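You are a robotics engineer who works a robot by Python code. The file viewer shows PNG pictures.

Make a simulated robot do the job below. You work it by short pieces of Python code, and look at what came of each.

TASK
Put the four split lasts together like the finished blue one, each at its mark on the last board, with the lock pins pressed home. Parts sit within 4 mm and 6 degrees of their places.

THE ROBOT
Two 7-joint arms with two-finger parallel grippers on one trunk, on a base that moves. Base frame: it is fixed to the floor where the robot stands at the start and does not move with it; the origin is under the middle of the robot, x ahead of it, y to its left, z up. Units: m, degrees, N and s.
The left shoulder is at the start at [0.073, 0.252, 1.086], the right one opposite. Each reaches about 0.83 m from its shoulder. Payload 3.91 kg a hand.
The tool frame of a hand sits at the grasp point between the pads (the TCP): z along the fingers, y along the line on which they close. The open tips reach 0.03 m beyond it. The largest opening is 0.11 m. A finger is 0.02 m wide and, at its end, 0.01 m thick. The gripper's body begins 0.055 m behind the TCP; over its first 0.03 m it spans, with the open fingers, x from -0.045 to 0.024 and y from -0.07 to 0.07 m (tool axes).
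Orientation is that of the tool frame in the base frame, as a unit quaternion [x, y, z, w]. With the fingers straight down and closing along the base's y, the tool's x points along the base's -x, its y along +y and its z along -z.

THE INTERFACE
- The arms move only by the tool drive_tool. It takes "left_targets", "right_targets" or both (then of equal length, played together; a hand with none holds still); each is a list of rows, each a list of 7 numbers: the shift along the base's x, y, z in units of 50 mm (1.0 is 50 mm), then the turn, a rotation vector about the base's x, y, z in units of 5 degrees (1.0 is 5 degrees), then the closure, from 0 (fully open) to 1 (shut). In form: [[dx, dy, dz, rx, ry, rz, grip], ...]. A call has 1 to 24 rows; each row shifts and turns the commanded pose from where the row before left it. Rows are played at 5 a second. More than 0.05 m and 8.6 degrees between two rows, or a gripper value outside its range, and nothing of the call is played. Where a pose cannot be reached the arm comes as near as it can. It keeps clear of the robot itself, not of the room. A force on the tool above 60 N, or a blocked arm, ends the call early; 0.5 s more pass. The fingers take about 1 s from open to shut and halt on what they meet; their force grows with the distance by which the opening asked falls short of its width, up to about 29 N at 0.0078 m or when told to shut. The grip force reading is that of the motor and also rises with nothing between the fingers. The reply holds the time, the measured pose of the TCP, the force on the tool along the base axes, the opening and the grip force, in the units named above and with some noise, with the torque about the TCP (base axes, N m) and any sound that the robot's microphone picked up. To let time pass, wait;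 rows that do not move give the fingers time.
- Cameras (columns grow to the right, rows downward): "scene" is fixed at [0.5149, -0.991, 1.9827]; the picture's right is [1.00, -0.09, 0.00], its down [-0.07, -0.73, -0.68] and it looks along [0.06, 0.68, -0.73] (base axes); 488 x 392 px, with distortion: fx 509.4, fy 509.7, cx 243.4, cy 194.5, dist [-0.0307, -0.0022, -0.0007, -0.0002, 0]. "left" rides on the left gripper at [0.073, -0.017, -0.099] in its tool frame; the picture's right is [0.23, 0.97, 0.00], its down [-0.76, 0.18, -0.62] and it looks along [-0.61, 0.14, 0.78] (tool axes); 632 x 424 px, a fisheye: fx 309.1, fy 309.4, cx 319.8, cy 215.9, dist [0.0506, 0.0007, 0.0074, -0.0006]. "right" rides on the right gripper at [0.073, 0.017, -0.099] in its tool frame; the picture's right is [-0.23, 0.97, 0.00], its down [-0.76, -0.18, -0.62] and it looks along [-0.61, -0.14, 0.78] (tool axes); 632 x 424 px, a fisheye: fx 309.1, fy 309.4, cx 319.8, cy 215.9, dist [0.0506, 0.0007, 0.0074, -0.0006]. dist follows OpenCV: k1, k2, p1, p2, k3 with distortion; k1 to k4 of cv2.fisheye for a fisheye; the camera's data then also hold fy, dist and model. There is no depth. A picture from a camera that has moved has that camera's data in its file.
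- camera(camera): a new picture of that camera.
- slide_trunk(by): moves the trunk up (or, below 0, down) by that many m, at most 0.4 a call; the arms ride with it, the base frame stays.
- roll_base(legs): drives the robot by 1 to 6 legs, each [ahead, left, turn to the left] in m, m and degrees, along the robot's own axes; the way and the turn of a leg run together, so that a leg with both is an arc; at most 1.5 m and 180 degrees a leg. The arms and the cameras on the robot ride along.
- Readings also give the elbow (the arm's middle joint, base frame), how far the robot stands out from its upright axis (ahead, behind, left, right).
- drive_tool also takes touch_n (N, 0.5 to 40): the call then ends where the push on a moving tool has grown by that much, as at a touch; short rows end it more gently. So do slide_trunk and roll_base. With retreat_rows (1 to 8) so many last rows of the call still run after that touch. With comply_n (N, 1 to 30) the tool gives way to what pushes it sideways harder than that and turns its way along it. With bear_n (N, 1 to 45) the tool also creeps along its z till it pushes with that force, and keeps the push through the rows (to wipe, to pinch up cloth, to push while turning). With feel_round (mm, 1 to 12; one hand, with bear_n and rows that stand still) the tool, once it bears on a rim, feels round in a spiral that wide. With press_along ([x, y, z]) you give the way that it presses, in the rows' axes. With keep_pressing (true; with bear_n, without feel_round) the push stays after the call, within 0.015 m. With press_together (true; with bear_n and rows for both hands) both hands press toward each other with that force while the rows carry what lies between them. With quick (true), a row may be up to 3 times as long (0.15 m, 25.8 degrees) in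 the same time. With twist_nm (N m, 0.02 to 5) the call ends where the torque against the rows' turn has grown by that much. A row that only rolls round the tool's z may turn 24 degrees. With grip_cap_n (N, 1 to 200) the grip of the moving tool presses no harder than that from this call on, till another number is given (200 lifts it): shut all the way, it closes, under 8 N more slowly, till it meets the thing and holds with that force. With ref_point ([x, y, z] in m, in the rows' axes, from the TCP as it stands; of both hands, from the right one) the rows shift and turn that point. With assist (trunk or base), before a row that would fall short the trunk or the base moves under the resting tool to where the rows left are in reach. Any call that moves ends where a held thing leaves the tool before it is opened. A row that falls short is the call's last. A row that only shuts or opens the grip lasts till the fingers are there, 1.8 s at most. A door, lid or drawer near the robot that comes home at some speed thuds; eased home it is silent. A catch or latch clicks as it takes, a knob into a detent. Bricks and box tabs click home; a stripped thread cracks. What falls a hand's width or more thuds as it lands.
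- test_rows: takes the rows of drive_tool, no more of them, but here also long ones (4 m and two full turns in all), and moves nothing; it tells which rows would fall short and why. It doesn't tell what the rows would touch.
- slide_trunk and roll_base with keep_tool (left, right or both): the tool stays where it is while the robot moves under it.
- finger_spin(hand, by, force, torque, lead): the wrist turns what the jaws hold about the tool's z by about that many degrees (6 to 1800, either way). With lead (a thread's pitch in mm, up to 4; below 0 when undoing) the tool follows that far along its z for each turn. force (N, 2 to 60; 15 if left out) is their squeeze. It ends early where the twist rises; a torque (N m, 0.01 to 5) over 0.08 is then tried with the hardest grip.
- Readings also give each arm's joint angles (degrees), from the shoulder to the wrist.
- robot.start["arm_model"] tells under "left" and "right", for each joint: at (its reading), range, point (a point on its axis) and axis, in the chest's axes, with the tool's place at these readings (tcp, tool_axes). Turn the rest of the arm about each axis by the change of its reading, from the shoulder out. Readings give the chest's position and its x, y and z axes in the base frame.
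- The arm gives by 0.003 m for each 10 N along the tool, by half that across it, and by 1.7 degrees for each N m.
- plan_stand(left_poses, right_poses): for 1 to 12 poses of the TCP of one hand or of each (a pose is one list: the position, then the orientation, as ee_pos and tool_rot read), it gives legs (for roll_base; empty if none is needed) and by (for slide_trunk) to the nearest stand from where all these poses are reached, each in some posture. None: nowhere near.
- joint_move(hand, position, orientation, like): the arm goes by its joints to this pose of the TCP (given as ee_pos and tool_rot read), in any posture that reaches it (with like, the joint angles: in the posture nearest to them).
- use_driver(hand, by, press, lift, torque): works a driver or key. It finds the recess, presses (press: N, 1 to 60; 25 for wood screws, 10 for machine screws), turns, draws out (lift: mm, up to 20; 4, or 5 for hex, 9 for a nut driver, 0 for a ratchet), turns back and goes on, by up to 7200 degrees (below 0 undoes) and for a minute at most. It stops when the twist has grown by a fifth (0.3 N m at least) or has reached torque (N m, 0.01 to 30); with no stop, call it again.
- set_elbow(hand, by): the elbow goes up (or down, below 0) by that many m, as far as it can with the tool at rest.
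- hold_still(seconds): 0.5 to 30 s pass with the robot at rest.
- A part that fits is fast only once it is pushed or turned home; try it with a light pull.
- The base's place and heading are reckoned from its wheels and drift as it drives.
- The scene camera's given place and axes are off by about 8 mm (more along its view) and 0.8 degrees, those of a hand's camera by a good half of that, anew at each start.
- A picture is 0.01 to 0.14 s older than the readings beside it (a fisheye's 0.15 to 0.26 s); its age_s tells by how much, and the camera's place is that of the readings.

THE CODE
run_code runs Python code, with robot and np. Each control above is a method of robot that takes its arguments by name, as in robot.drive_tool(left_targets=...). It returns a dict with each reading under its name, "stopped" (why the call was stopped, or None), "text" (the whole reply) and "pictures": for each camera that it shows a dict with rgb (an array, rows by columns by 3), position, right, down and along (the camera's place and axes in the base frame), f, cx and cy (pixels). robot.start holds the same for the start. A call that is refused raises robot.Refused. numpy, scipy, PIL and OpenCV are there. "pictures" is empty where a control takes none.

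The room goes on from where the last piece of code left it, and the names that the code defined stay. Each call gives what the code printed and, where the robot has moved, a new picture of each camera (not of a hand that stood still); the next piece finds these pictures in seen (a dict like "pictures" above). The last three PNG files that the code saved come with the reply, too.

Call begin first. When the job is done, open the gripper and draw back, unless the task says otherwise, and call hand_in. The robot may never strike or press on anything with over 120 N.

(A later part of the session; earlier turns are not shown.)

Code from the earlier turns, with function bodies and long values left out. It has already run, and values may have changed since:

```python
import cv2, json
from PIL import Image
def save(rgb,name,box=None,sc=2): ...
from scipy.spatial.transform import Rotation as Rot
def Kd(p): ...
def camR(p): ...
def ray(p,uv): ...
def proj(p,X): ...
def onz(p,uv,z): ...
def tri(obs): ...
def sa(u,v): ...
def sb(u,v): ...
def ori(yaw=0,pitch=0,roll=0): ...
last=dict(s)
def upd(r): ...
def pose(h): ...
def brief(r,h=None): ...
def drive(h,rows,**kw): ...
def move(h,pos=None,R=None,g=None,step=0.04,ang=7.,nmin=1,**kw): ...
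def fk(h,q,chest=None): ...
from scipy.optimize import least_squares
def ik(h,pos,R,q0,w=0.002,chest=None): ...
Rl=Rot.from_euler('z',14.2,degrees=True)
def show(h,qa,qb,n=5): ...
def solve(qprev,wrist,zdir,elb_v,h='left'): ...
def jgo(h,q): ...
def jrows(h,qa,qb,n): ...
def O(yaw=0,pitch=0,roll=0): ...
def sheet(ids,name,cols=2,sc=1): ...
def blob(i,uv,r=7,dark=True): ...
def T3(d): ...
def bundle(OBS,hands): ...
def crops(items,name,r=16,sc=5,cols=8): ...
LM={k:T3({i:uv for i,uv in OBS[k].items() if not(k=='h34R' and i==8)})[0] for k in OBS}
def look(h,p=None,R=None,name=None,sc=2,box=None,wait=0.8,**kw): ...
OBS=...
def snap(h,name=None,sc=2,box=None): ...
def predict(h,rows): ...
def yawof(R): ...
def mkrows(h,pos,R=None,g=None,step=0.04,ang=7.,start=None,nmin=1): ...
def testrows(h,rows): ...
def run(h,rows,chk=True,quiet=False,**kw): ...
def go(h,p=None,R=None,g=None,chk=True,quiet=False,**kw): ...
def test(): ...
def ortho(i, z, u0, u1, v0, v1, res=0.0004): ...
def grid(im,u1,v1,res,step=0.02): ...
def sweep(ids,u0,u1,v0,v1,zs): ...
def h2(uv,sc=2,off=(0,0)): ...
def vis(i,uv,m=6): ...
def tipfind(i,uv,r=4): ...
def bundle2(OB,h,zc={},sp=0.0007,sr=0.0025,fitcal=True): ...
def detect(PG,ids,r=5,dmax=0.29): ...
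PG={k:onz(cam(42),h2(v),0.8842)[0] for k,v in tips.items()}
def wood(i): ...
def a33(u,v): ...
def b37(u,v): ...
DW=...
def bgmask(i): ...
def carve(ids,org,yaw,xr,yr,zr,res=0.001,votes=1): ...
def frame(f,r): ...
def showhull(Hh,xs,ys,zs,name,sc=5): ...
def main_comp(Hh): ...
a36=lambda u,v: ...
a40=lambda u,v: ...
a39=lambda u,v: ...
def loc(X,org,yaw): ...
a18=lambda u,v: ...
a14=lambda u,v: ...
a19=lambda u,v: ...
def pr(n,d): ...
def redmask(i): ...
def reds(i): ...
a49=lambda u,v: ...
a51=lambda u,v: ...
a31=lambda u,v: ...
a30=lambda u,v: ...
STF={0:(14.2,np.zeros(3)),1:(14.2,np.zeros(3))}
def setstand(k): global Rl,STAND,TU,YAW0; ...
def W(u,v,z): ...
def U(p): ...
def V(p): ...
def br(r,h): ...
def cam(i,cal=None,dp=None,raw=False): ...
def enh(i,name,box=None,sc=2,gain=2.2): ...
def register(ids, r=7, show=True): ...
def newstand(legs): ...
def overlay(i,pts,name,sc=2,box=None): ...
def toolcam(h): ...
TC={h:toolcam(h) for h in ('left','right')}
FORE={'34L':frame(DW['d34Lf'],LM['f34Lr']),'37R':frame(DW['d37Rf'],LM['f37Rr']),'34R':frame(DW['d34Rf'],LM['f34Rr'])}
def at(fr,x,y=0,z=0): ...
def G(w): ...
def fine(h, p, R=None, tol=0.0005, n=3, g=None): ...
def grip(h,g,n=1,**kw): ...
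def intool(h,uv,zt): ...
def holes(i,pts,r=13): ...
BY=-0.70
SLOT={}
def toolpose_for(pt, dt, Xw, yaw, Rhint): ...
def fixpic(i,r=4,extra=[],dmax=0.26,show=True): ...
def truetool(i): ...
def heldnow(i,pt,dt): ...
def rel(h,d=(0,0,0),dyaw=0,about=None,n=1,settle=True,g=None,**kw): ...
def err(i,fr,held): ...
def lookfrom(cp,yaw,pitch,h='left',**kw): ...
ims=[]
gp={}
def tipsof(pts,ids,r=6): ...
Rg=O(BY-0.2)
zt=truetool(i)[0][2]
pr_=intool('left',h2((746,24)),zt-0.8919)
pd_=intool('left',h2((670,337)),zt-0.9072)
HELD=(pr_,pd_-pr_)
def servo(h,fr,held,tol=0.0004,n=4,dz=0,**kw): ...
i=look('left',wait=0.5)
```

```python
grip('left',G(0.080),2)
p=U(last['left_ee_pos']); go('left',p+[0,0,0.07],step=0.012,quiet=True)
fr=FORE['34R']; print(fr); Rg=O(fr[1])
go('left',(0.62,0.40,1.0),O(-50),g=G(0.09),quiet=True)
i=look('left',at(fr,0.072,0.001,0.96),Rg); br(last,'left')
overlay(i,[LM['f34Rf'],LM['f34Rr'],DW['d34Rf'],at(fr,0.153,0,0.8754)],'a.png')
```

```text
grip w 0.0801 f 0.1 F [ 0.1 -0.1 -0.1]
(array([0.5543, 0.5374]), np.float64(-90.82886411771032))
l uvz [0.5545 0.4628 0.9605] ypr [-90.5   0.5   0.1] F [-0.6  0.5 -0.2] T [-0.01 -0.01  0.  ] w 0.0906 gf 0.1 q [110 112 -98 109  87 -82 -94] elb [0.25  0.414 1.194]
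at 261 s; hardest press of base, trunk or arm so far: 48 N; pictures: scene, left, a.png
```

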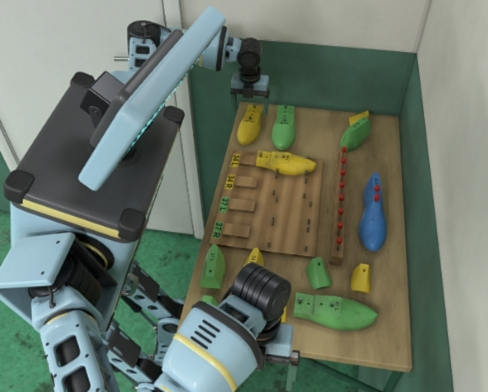

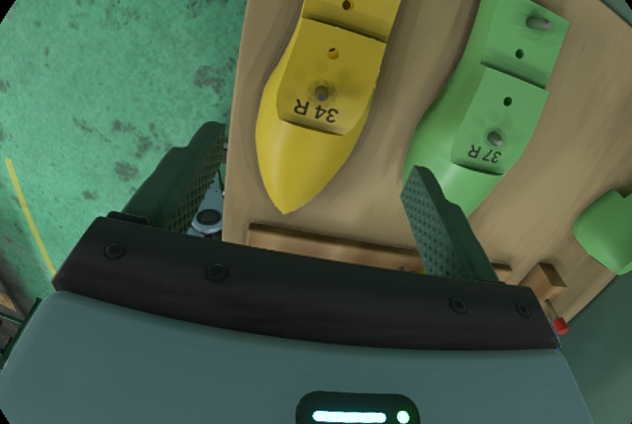

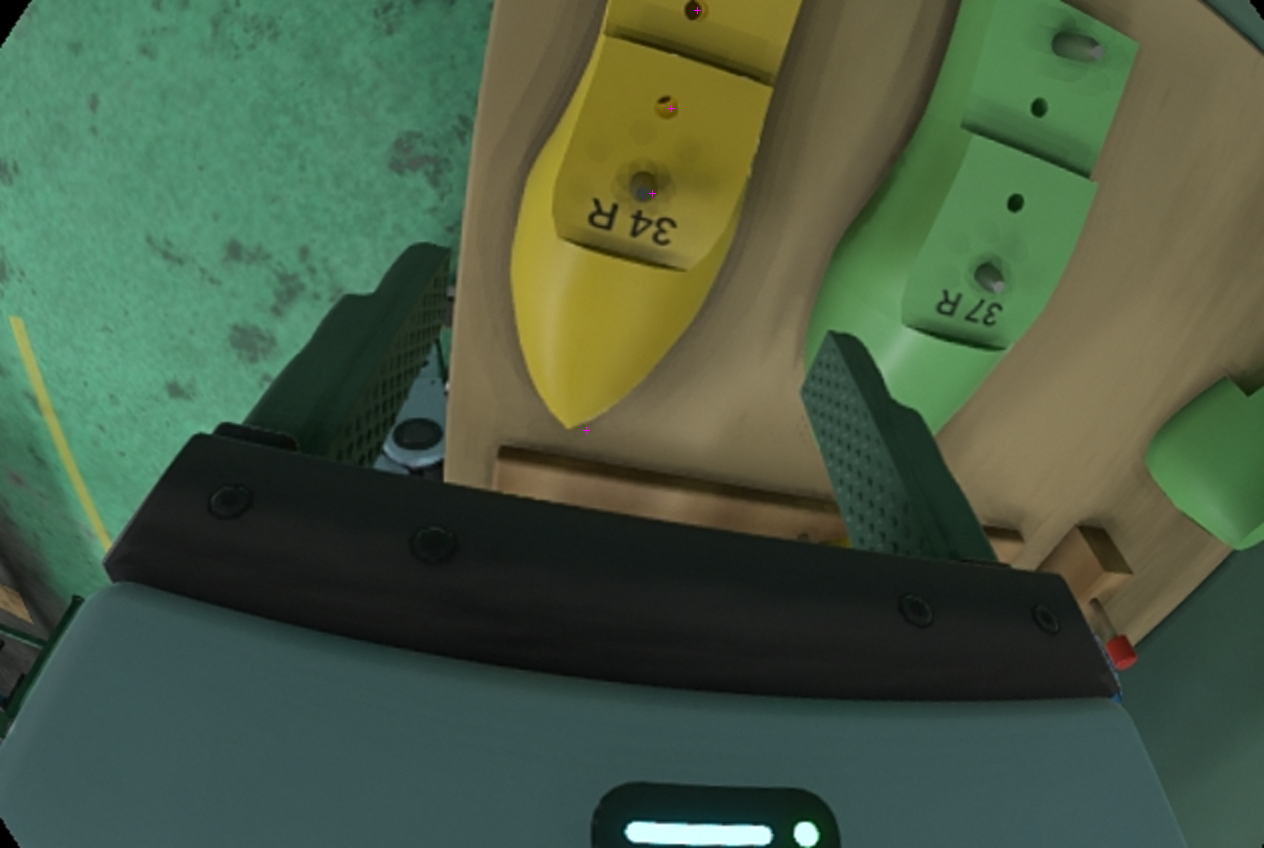

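```python
c=cam(i); rh=onz(c,h2((695,10)),0.8799)[0]; toe=onz(c,h2((570,428)),0.8754)[0]; fr=frame(toe,rh); print(fr,np.linalg.norm(toe-rh),onz(c,h2((666,107)),0.8864),at(fr,0.0277))
YB=0.0015
def pick_fore(fr,x,yc,wopen):
    Rg=O(fr[1]); y=yc-YB
    go('left',at(fr,x,y,0.925),Rg,g=G(wopen),quiet=True); fine('left',at(fr,x,y,0.925),Rg)
    r=go('left',at(fr,x,y,0.884),Rg,step=0.008,touch_n=5,quiet=True)
    if r['stopped']: raise RuntimeError('touched')
    fine('left',at(fr,x,y,0.8838),Rg,n=1)
    grip('left',1.0,2); i=look('left',wait=0.5); br(last,'left'); zg=U(last['left_ee_pos'])[2]
    p=U(last['left_ee_pos']); go('left',p+[0,0,0.015],step=0.005,quiet=True); i2=look('left',name='a.png'); print(last['left_mean force'],last['left_gripper_width'])
    return i,i2,zg
i,i2,zg=pick_fore(fr,0.072,0.001,0.088)
```

```text
(array([0.5537, 0.5372]), np.float64(-92.95502530793398)) 0.1532368393620277 [[0.5521 0.5092 0.8864]] [0.5523 0.5095 0.    ]
grip w 0.0724 f 29.0 F [-0.   0.1 -0.5]
l uvz [0.5485 0.4638 0.8852] ypr [-93.3  -0.1  -0.1] F [-0.4 -0.2 -0.1] T [-0.02  0.01 -0.01] w 0.0724 gf 28.3 q [ 106  109 -108  105   86  -68  -97] elb [0.265 0.418 1.19 ]
[-0.09, -0.22, -2.39] 0.0724
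at 270 s; hardest press of base, trunk or arm so far: 48 N; pictures: scene, left, a.png
```

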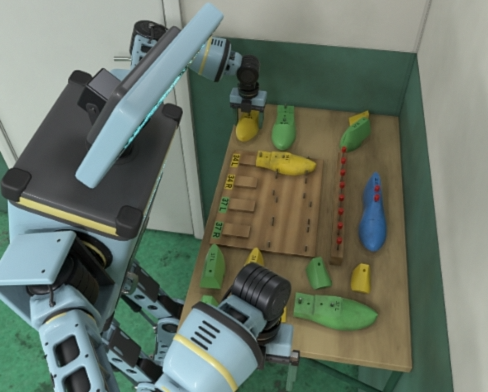

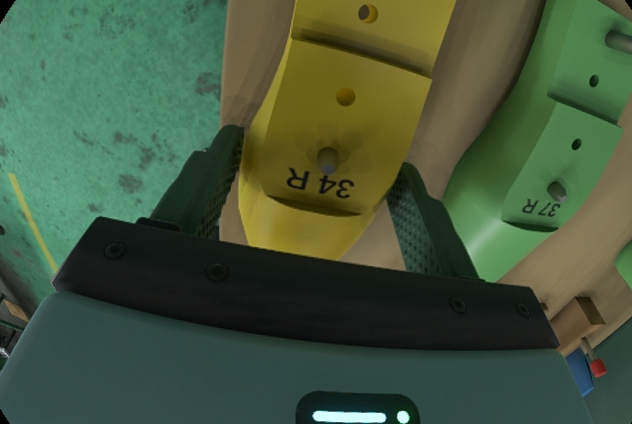

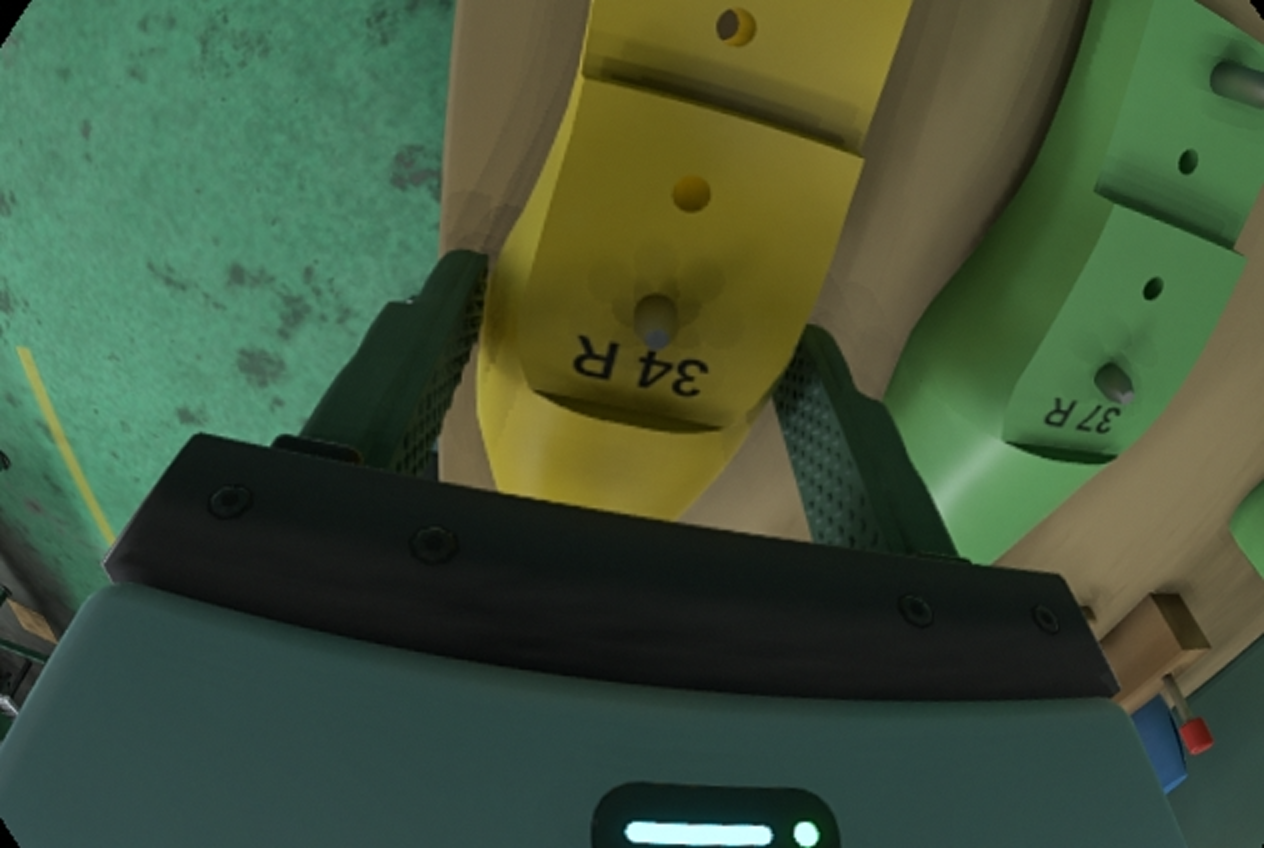

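```python
def held_fore(uvr,uvd,big):
    dz=0.0153 if not big else 0.0167; L=(0.0509 if not big else 0.0564)*1.008
    zs=np.arange(-0.005,0.012,0.0001); ds=[np.linalg.norm((intool('left',uvr,z)-intool('left',uvd,z-dz))[:2]) for z in zs]
    z=zs[np.argmin(np.abs(np.array(ds)-L))]; a=intool('left',uvr,z); b=intool('left',uvd,z-dz); print('held',a*1000,b*1000); return (a,b-a)
def place_fore(nm,HELD,big):
    zs=0.8919 if not big else 0.894
    pt,Rt=toolpose_for(*HELD,at(SLOT[nm],0,0,zs),BY,O(0))
    p=U(last['left_ee_pos']); go('left',[p[0],p[1],0.985],step=0.02,quiet=True)
    go('left',[pt[0],pt[1],0.985],Rt,step=0.02,ang=6,quiet=True)
    go('left',pt+[0,0,0.045],Rt,step=0.015,quiet=True)
    i=look('left',wait=0.5); fixpic(i); X,e,dy=err(i,SLOT[nm],HELD)
    rel('left',[-e[0],-e[1],zs+0.029-X[2]],-dy,X,n=3)
    i,X,e,dy=servo('left',SLOT[nm],HELD,tol=0.0007,n=2)
    overlay(i,list(PG.values()),'a.png'); return X,e,dy,zs
def lower_fore(nm,HELD,X,e,zs):
    r=rel('left',[-e[0]*.5,-e[1]*.5,zs+0.005-X[2]],n=10,touch_n=4)
    if r['stopped']: return
    i,X,e,dy=servo('left',SLOT[nm],HELD,tol=0.0007,n=2)
    r=rel('left',[0,0,-0.009],n=8,touch_n=4)
    i=look('left',wait=0.5); br(last,'left'); print(last['left_mean force']); fixpic(i); err(i,SLOT[nm],HELD)
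HELD=held_fore(h2((736,27)),h2((657,339)),False)
X,e,dy,zs=place_fore('34R',HELD,False)
```

```text
held [69.1968  0.7086  3.8   ] [ 17.9172   0.3969 -11.5   ]
fix 78 n 8 dp mm [-0.2  1.   0.6] deg [ 0.13  0.03 -0.21] res 0.17
err mm [0.74 1.18] yaw -0.33 z 0.9355
err mm [ 0.06 -1.38] yaw -0.27 z 0.921
err mm [-0.12 -0.15] yaw 0.22 z 0.9213
at 279 s; hardest press of base, trunk or arm so far: 48 N; pictures: scene, left, a.png
```

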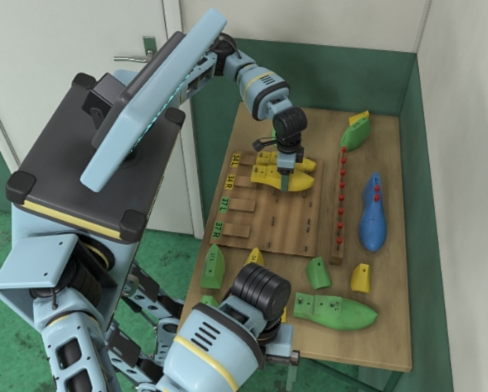

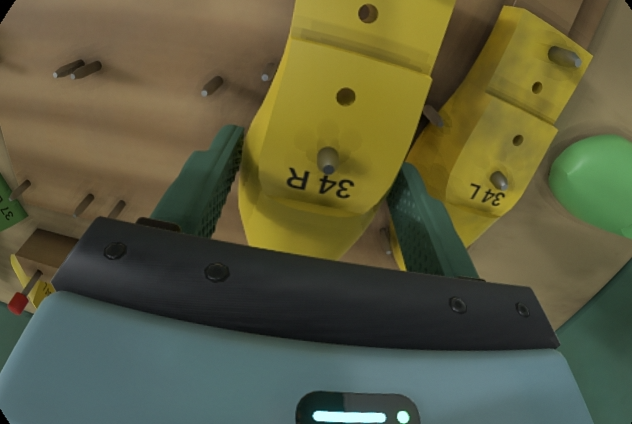

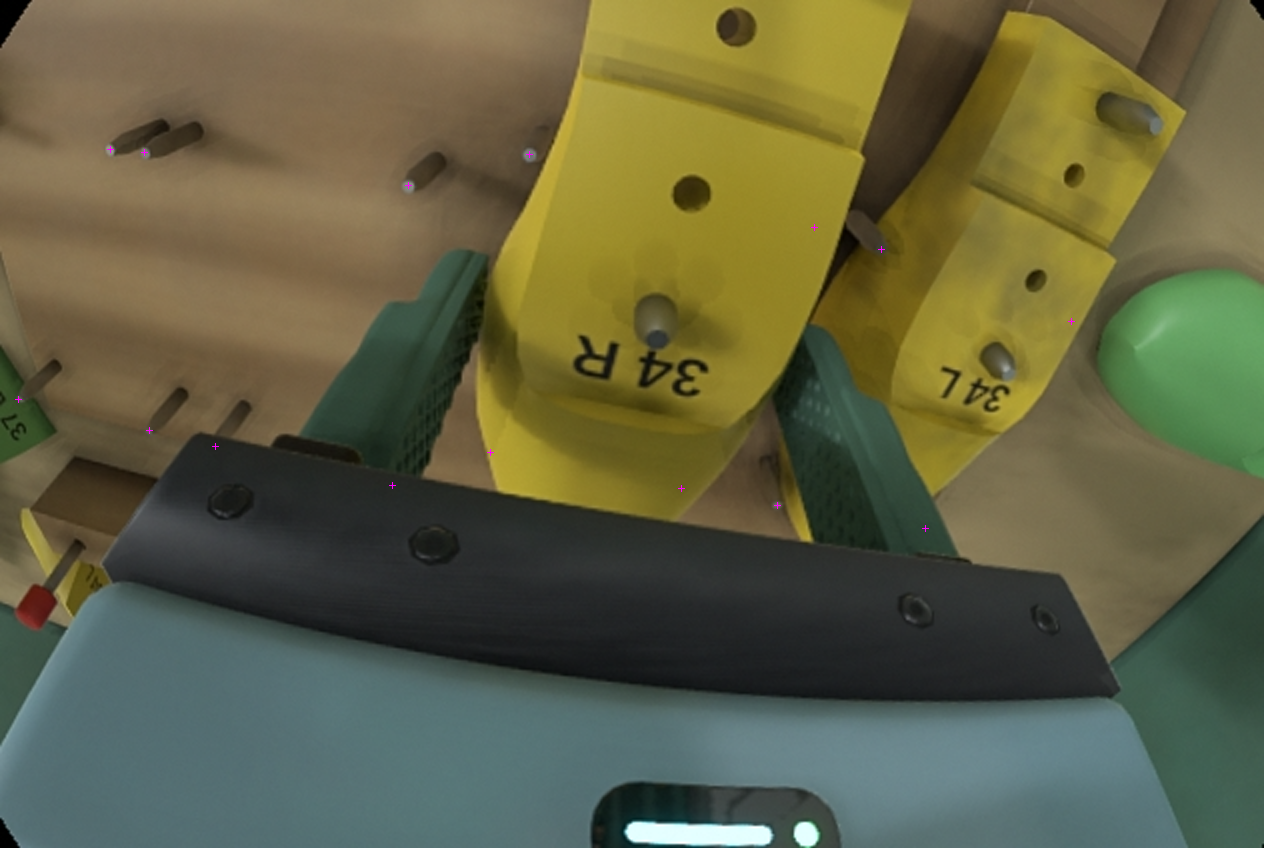

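```python
lower_fore('34R',HELD,X,e,zs)
```

```text
err mm [-0.67 -0.73] yaw 0.28 z 0.8977
err mm [0.24 0.47] yaw 0.28 z 0.898
l uvz [0.6991 0.2078 0.8969] ypr [0.1 0.2 0.1] F [-0.8  0.2 -1.8] T [ 0.   -0.01 -0.01] w 0.0724 gf 28.9 q [100  73 -98 118  79 -76  47] elb [0.477 0.405 1.168]
  >> stopped in row 6 (left hand): the force on the tool changed by as much as was asked; the commanded pose now lies on the row's line, as far along as the tool got
l uvz [0.6992 0.2078 0.8969] ypr [0.1 0.2 0.1] F [ 0.4  0.4 -2.3] T [ 0.   -0.01 -0.03] w 0.0724 gf 29.1 q [100  73 -98 118  79 -76  47] elb [0.477 0.405 1.168]
[-0.24, 0.2, -2.1]
fix 83 n 6 dp mm [0.8 0.8 0.1] deg [ 0.11  0.03 -0.03] res 0.39
err mm [0.5  0.56] yaw 0.35 z 0.8932
at 285 s; hardest press of base, trunk or arm so far: 48 N; pictures: scene, left
```

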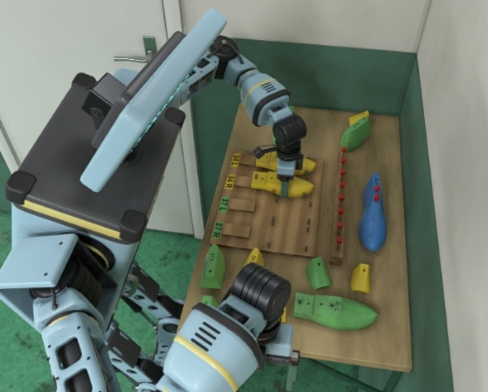

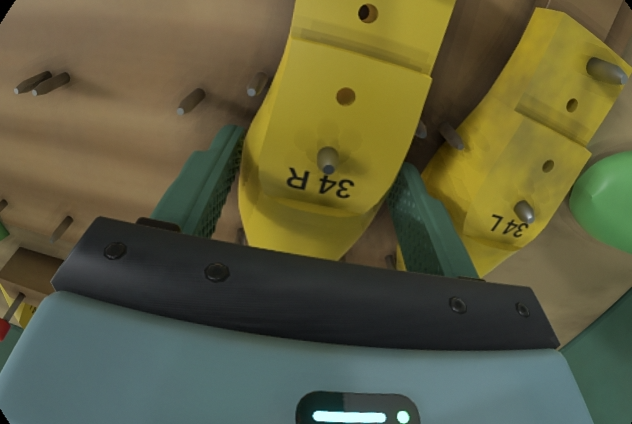

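```python
def release(h,w,up=0.07,press=0.0012):
    if press: rel(h,[0,0,-press]); r=upd(robot.hold_still(seconds=0.5)); br(r,h)
    grip(h,G(w),2); p=U(last[h+'_ee_pos']); go(h,p+[0,0,up],step=0.012,quiet=True)
release('left',0.080)
ids=[look('left',(0.69,0.22,0.99),O(0,15),g=0)]; fixpic(ids[0])
for p,R in [((0.74,-0.06,1.03),O(0,10)),((0.86,-0.13,1.0),O(0,0)),((0.84,-0.16,1.0),O(60,0)),((0.72,-0.17,1.02),O(90,5)),((0.76,-0.14,1.02),O(-80,5))]:
    ids.append(look('left',p,R)); br(last,'left')
print(ids); sheet(ids,'a.png')
```

```text
l uvz [0.6993 0.2079 0.8967] ypr [ 0.2 -0.  -0.2] F [0.1 0.6 2. ] T [-0.16 -0.09  0.01] w 0.0724 gf 28.8 q [100  73 -98 118  79 -76  47] elb [0.473 0.404 1.165]
grip w 0.0801 f 0.1 F [ 0.5  0.  -0.3]
fix 84 n 8 dp mm [-1.1 -0.2  0.4] deg [ 0.01  0.02 -0.2 ] res 0.1
l uvz [ 0.7394 -0.0618  1.0283] ypr [ 0.1 10.2 -0.2] F [-0.2  0.3 -0.2] T [0.01 0.   0.  ] w 0.11 gf 0.2 q [112  28 -88 102 102 -95  74] elb [0.658 0.224 1.203]
l uvz [ 0.858  -0.1322  0.9976] ypr [-0.1 -0.1  0.2] F [0.4 0.8 0.1] T [ 0.03 -0.01 -0.02] w 0.11 gf 0.1 q [111  10 -92  71  91 -88  61] elb [0.685 0.12  1.193]
l uvz [ 0.84   -0.1587  1.0036] ypr [60.   0.  -0.1] F [-0.4 -0.5 -0.2] T [-0.01 -0.   -0.02] w 0.11 gf 0.1 q [112   8 -93  73  92 -88 125] elb [0.683 0.109 1.2  ]
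l uvz [ 0.7223 -0.1666  1.0173] ypr [90.   5.   0.1] F [-0.6 -0.1 -0.4] T [ 0.01  0.02 -0.02] w 0.11 gf 0.1 q [ 144    6 -126  103  123  -51  166] elb [0.638 0.101 1.365]
l uvz [ 0.7593 -0.1427  1.022 ] ypr [-80.1   4.9  -0.3] F [-0.4  0.6  0. ] T [-0.02 -0.04  0.  ] w 0.11 gf 0.0 q [ 126   11 -106   93  105  -81   -2] elb [0.676 0.13  1.276]
[84, 85, 86, 87, 88, 89]
at 308 s; hardest press of base, trunk or arm so far: 48 N; pictures: scene, left, a.png
```

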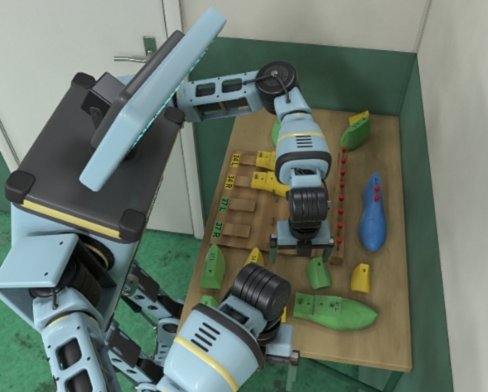

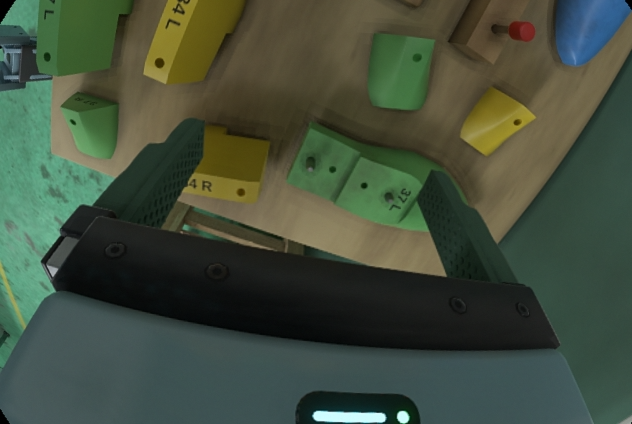

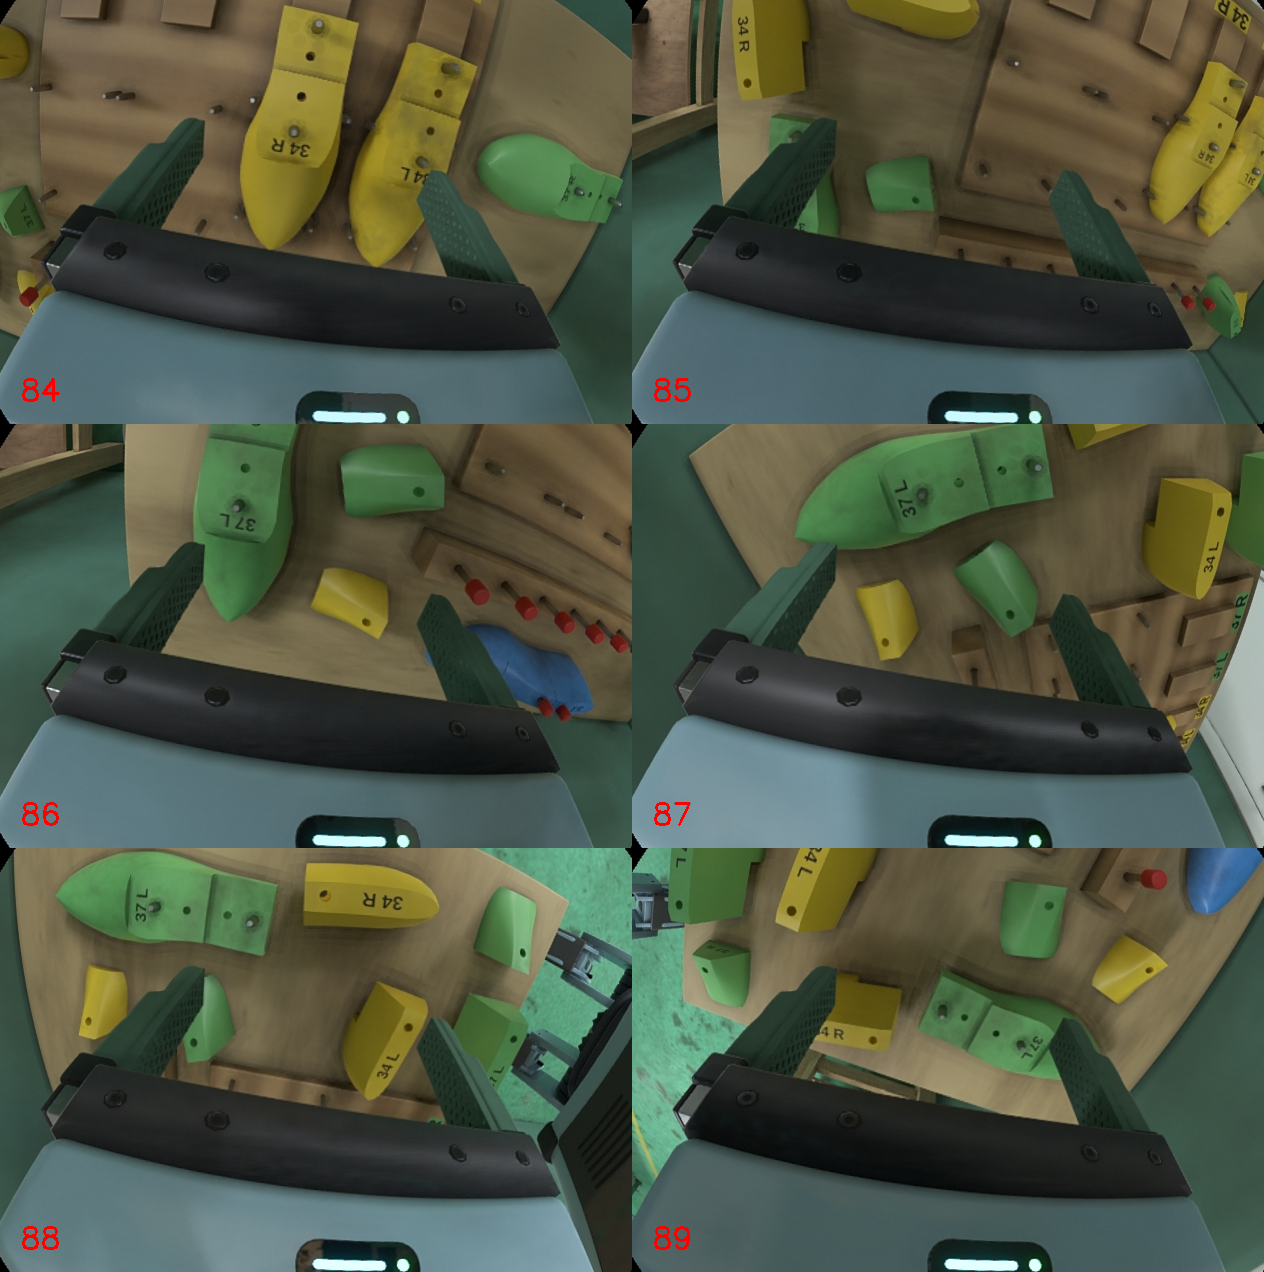

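```python
O2={'f37Lr':{87:(370,46),88:(228,67),89:(332,169)},'f37Lf':{86:(245,44),87:(327,59),88:(187,62),89:(364,186)},
    'h34R':{85:(115,83),88:(325,47),89:(241,192)},'h34L':{87:(589,88),88:(408,179),89:(159,63)},'h37L':{89:(47,57),88:(514,191)},
    'cA':{88:(522,104),89:(73,122)},'cB':{85:(283,200),86:(419,68),87:(378,191),88:(194,195),89:(416,58)},'cC':{86:(366,198),87:(253,218),88:(90,172),89:(518,122)}}
for k in O2:
    for i in O2[k]: O2[k][i]=blob(i,O2[k][i],7)
fixpic(85)
LM0={k:LM[k].copy() for k in O2}
for k in O2: X,e=T3(O2[k]); print(k,X,np.abs(e).max(),(X-LM0[k])*1000)
# bring the stand-0 pictures (right camera) into the map too
A=np.array([LM0[k][:2] for k in O2]); B=np.array([T3(O2[k])[0][:2] for k in O2])
o=least_squares(lambda x:(Rot.from_euler('z',x[0],degrees=True).apply(np.c_[A,np.zeros(len(A))])[:,:2]+x[1:]-B).ravel()*1000,np.zeros(3)); print(o.x,np.abs(o.fun).max())
STF[0]=(14.2+o.x[0],np.array([o.x[1],o.x[2],0]))
for k in O2: LM[k]=T3(OBS[k])[0]; print(k,LM[k])
toe,e=T3({86:(231,196),87:(164,113),88:(56,49)}); print(toe,e)
fr=frame(toe,LM['f37Lr']); print(fr,np.linalg.norm((toe-LM['f37Lr'])[:2]))
i=look('left',at(fr,0.079,-0.0025,0.96),O(fr[1]),g=G(0.096)); br(last,'left')
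overlay(i,[LM['f37Lf'],LM['f37Lr'],toe],'a.png')
```

```text
fixpic: too few 0
f37Lr [ 0.7957 -0.1862  0.8794] 1.0 [ 4.9681  0.6072 -1.8007]
f37Lf [ 0.8265 -0.1864  0.8875] 0.6 [ 4.9815  1.0168 -0.6343]
h34R [ 0.7277 -0.2175  0.9176] 0.5 [ 5.0311 -0.3741 -0.6687]
h34L [ 0.6404 -0.1394  0.9173] 1.0 [ 2.8333  0.5112 -0.7493]
h37L [ 0.5458 -0.1563  0.9257] 1.0 [2.8941 0.1681 0.905 ]
cA [ 0.5474 -0.2244  0.8875] 0.7 [ 3.3143 -0.2184  0.5798]
cB [ 0.8139 -0.0691  0.8875] 1.4 [4.329  1.5712 0.9445]
cC [ 0.9317 -0.0683  0.8823] 0.7 [ 5.7173  2.9936 -0.7673]
[ 0.2708  0.0035 -0.0026] 1.8649351546442539
f37Lr [ 0.7952 -0.1857  0.8812]
f37Lf [ 0.8259 -0.1861  0.8881]
h34R [ 0.7272 -0.2164  0.9183]
h34L [ 0.6418 -0.1396  0.9181]
h37L [ 0.5472 -0.1566  0.9248]
cA [ 0.5487 -0.2243  0.8869]
cB [ 0.8134 -0.0695  0.8865]
cC [ 0.9299 -0.0695  0.883 ]
[ 0.9669 -0.1862  0.8703] [[-0.2, 1.0], [0.8, 0.7], [0.6, -1.0]]
(array([ 0.7952, -0.1857]), np.float64(-0.17420021415905734)) 0.17174006002906644
l uvz [ 0.8743 -0.19    0.9605] ypr [-0.4  0.4  0.3] F [ 0.3  1.  -0.7] T [ 0.01  0.01 -0.03] w 0.0959 gf 0.1 q [ 117   -5 -113   53  110  -76   54] elb [0.679 0.036 1.219]
at 312 s; hardest press of base, trunk or arm so far: 48 N; pictures: scene, left, a.png
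```

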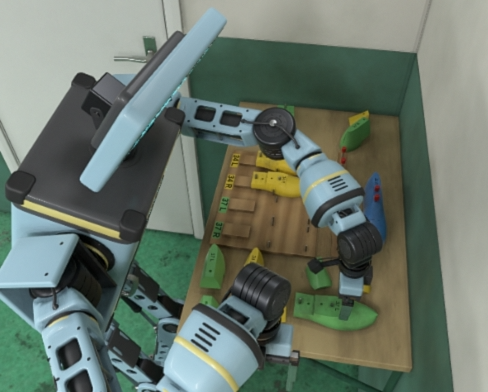

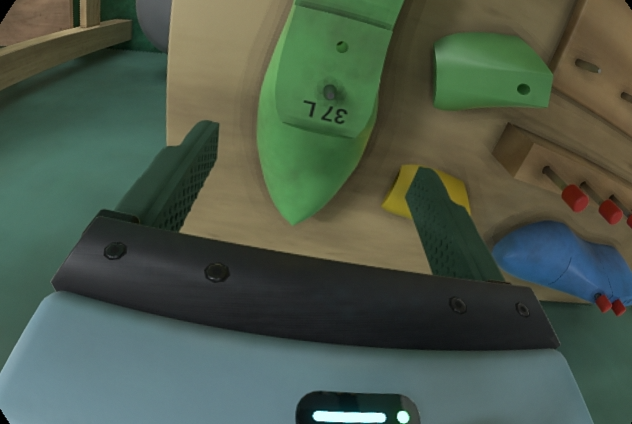

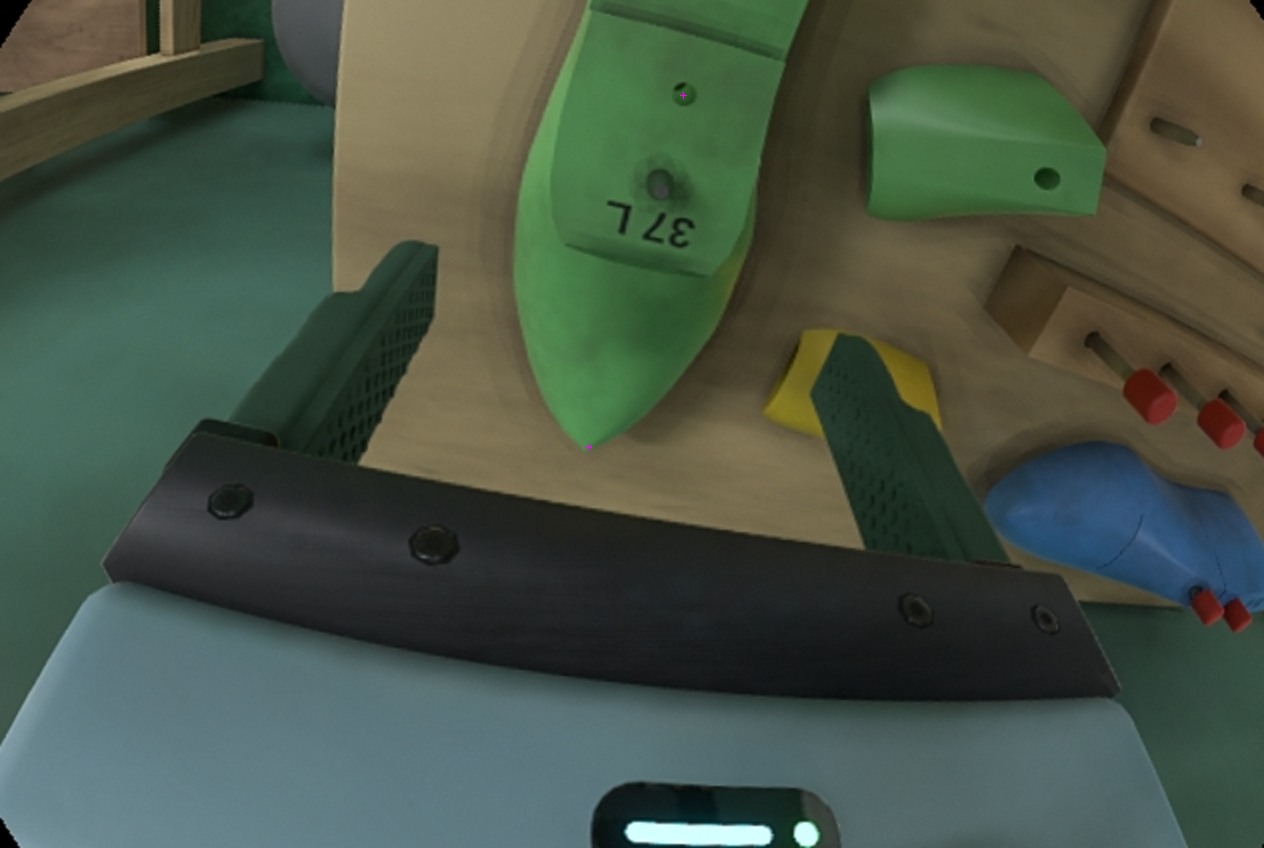

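```python
i,i2,zg=pick_fore(fr,0.073,-0.001,0.096)
```

```text
grip w 0.0799 f 29.3 F [-0.7 -0.2 -0.5]
l uvz [ 0.8669 -0.1885  0.8828] ypr [-0.2  0.   0.1] F [-0.5 -0.5  0.3] T [-0.15  0.03 -0.02] w 0.0799 gf 28.5 q [ 110   -6 -116   52  106  -69   55] elb [0.678 0.028 1.175]
[-0.24, -0.02, -3.09] 0.0799
at 321 s; hardest press of base, trunk or arm so far: 48 N; pictures: scene, left, a.png
```

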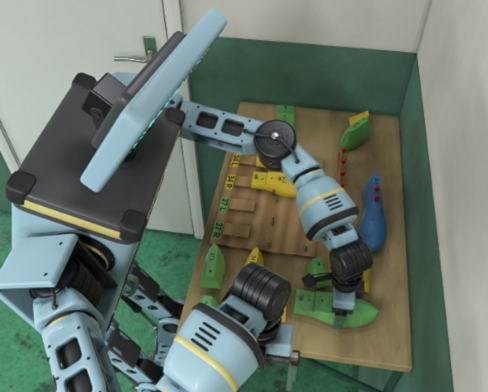

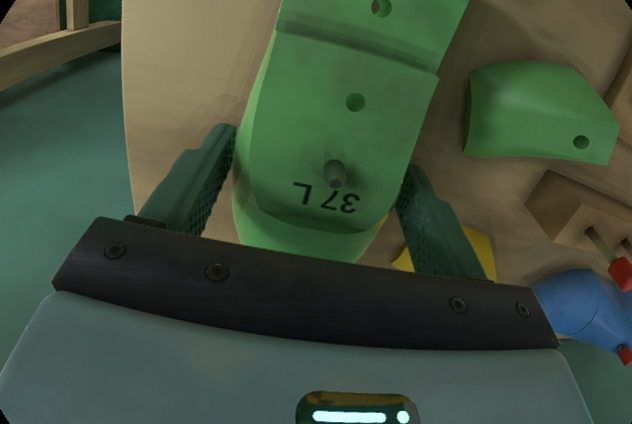

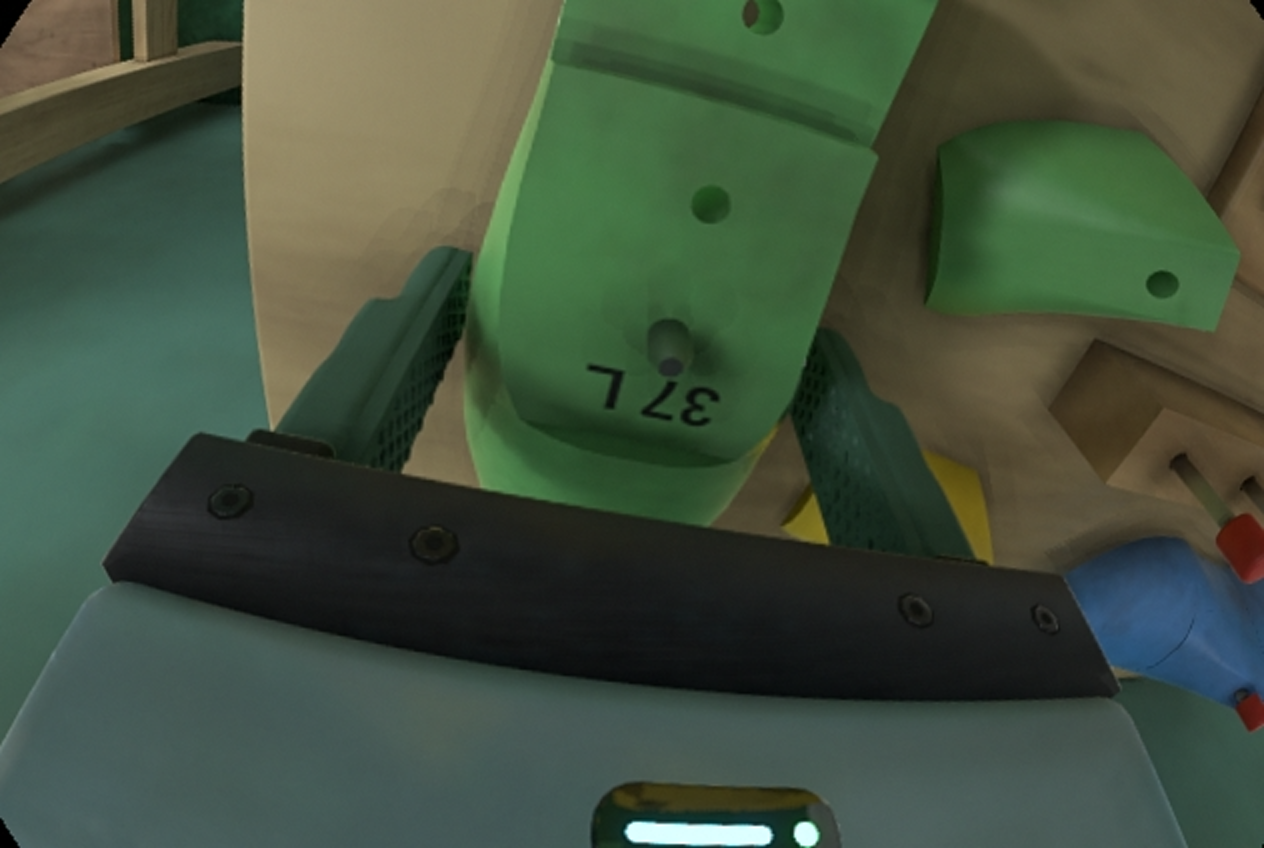

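```python
HELD=held_fore(h2((763,14)),h2((671,367)),True)
X,e,dy,zs=place_fore('37L',HELD,True)
```

```text
held [72.4068  3.7421  1.    ] [ 15.5602   3.3129 -15.7   ]
fix 93 n 6 dp mm [-0.4  1.7  0.6] deg [ 0.08 -0.03 -0.23] res 0.18
err mm [-0.45 -1.21] yaw -0.2 z 0.9374
err mm [-0.09 -0.36] yaw -0.27 z 0.9245
at 329 s; hardest press of base, trunk or arm so far: 48 N; pictures: scene, left, a.png
```

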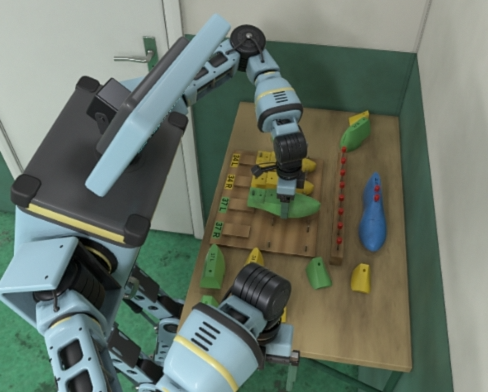

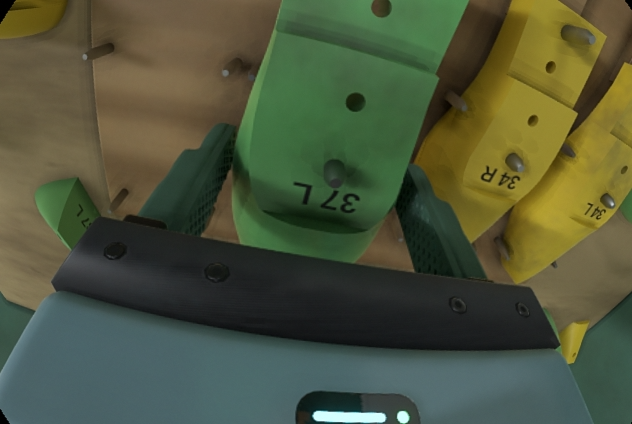

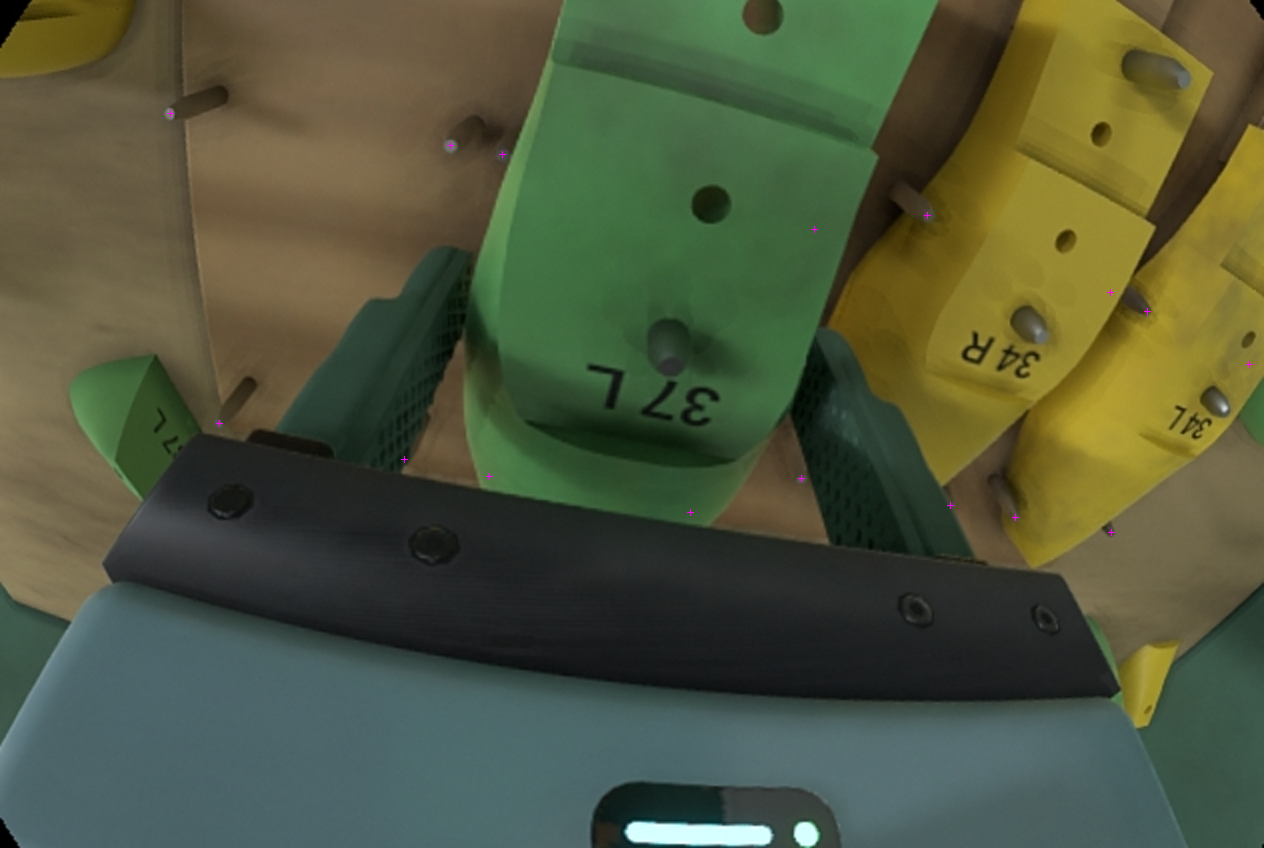

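```python
lower_fore('37L',HELD,X,e,zs); br(last,'left')
```

```text
err mm [1.02 0.11] yaw -0.18 z 0.8988
err mm [0.18 0.45] yaw -0.15 z 0.8986
l uvz [0.7097 0.11   0.8961] ypr [-0.2  0.   0.1] F [ 0.2  0.9 -2.3] T [0.01 0.01 0.  ] w 0.0799 gf 28.6 q [ 122   55 -123  121   83  -67   65] elb [0.566 0.351 1.208]
  >> stopped in row 6 (left hand): the force on the tool changed by as much as was asked; the commanded pose now lies on the row's line, as far along as the tool got
l uvz [0.7098 0.1099 0.8961] ypr [-0.2  0.   0.1] F [ 0.   0.3 -3.4] T [-0.    0.02 -0.02] w 0.0799 gf 29.0 q [ 122   55 -123  121   83  -67   65] elb [0.566 0.351 1.208]
[-0.07, -0.01, -2.96]
fix 97 n 5 dp mm [ 0.1 -0.7 -0.6] deg [ 0.02  0.01 -0.17] res 0.22
err mm [-0.52 -0.43] yaw -0.13 z 0.8945
l uvz [0.7098 0.1099 0.8961] ypr [-0.2  0.   0.1] F [ 0.   0.3 -3.4] T [-0.    0.02 -0.02] w 0.0799 gf 29.0 q [ 122   55 -123  121   83  -67   65] elb [0.566 0.351 1.208]
at 335 s; hardest press of base, trunk or arm so far: 48 N; pictures: scene, left
```

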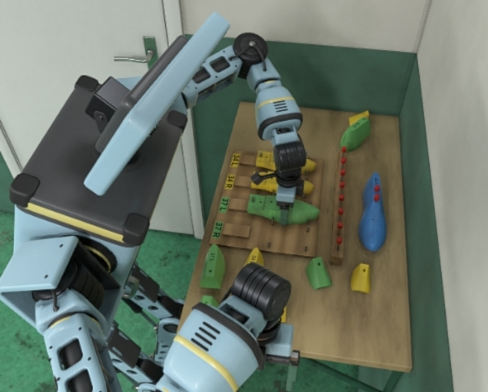

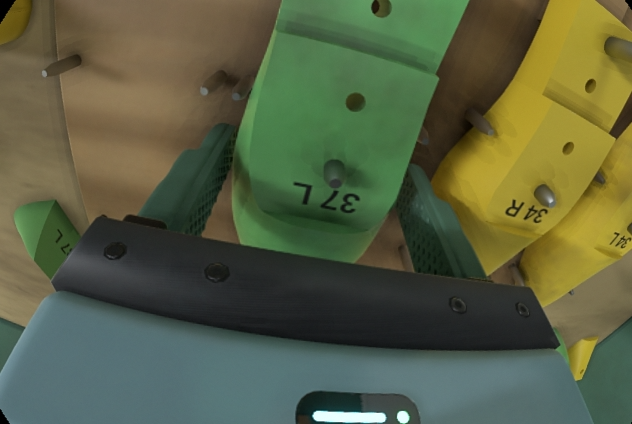

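```python
release('left',0.0855)
i=look('left',(0.70,0.12,0.99),O(0,15),'a.png',g=0); fixpic(i); print(i)
fr=FORE['37R']; go('left',(0.68,0.36,1.0),O(-50),g=G(0.096),quiet=True)
i=look('left',at(fr,0.073,0.0,0.96),O(fr[1])); br(last,'left')
overlay(i,[LM['f37Rf'],LM['f37Rr'],DW['d37Rf'],at(fr,0.170,0,0.874)],'b.png')
```

```text
l uvz [0.7098 0.1099 0.8961] ypr [-0.2  0.   0.1] F [-0.6  0.6 -0.3] T [ 0.01  0.04 -0.01] w 0.0799 gf 29.0 q [ 122   55 -123  121   83  -67   65] elb [0.566 0.351 1.208]
grip w 0.0859 f 0.0 F [-0.2 -0.3  0. ]
fix 98 n 9 dp mm [-1.5  0.1  0.4] deg [ 0.01  0.04 -0.14] res 0.1
98
l uvz [0.6699 0.4741 0.9614] ypr [-86.9   0.    0.2] F [-0.3  0.3 -0.2] T [ 0.01 -0.01 -0.03] w 0.096 gf 0.0 q [ 130   94 -113   90   89  -85  -90] elb [0.366 0.429 1.178]
at 345 s; hardest press of base, trunk or arm so far: 48 N; pictures: scene, left, a.png, b.png
```

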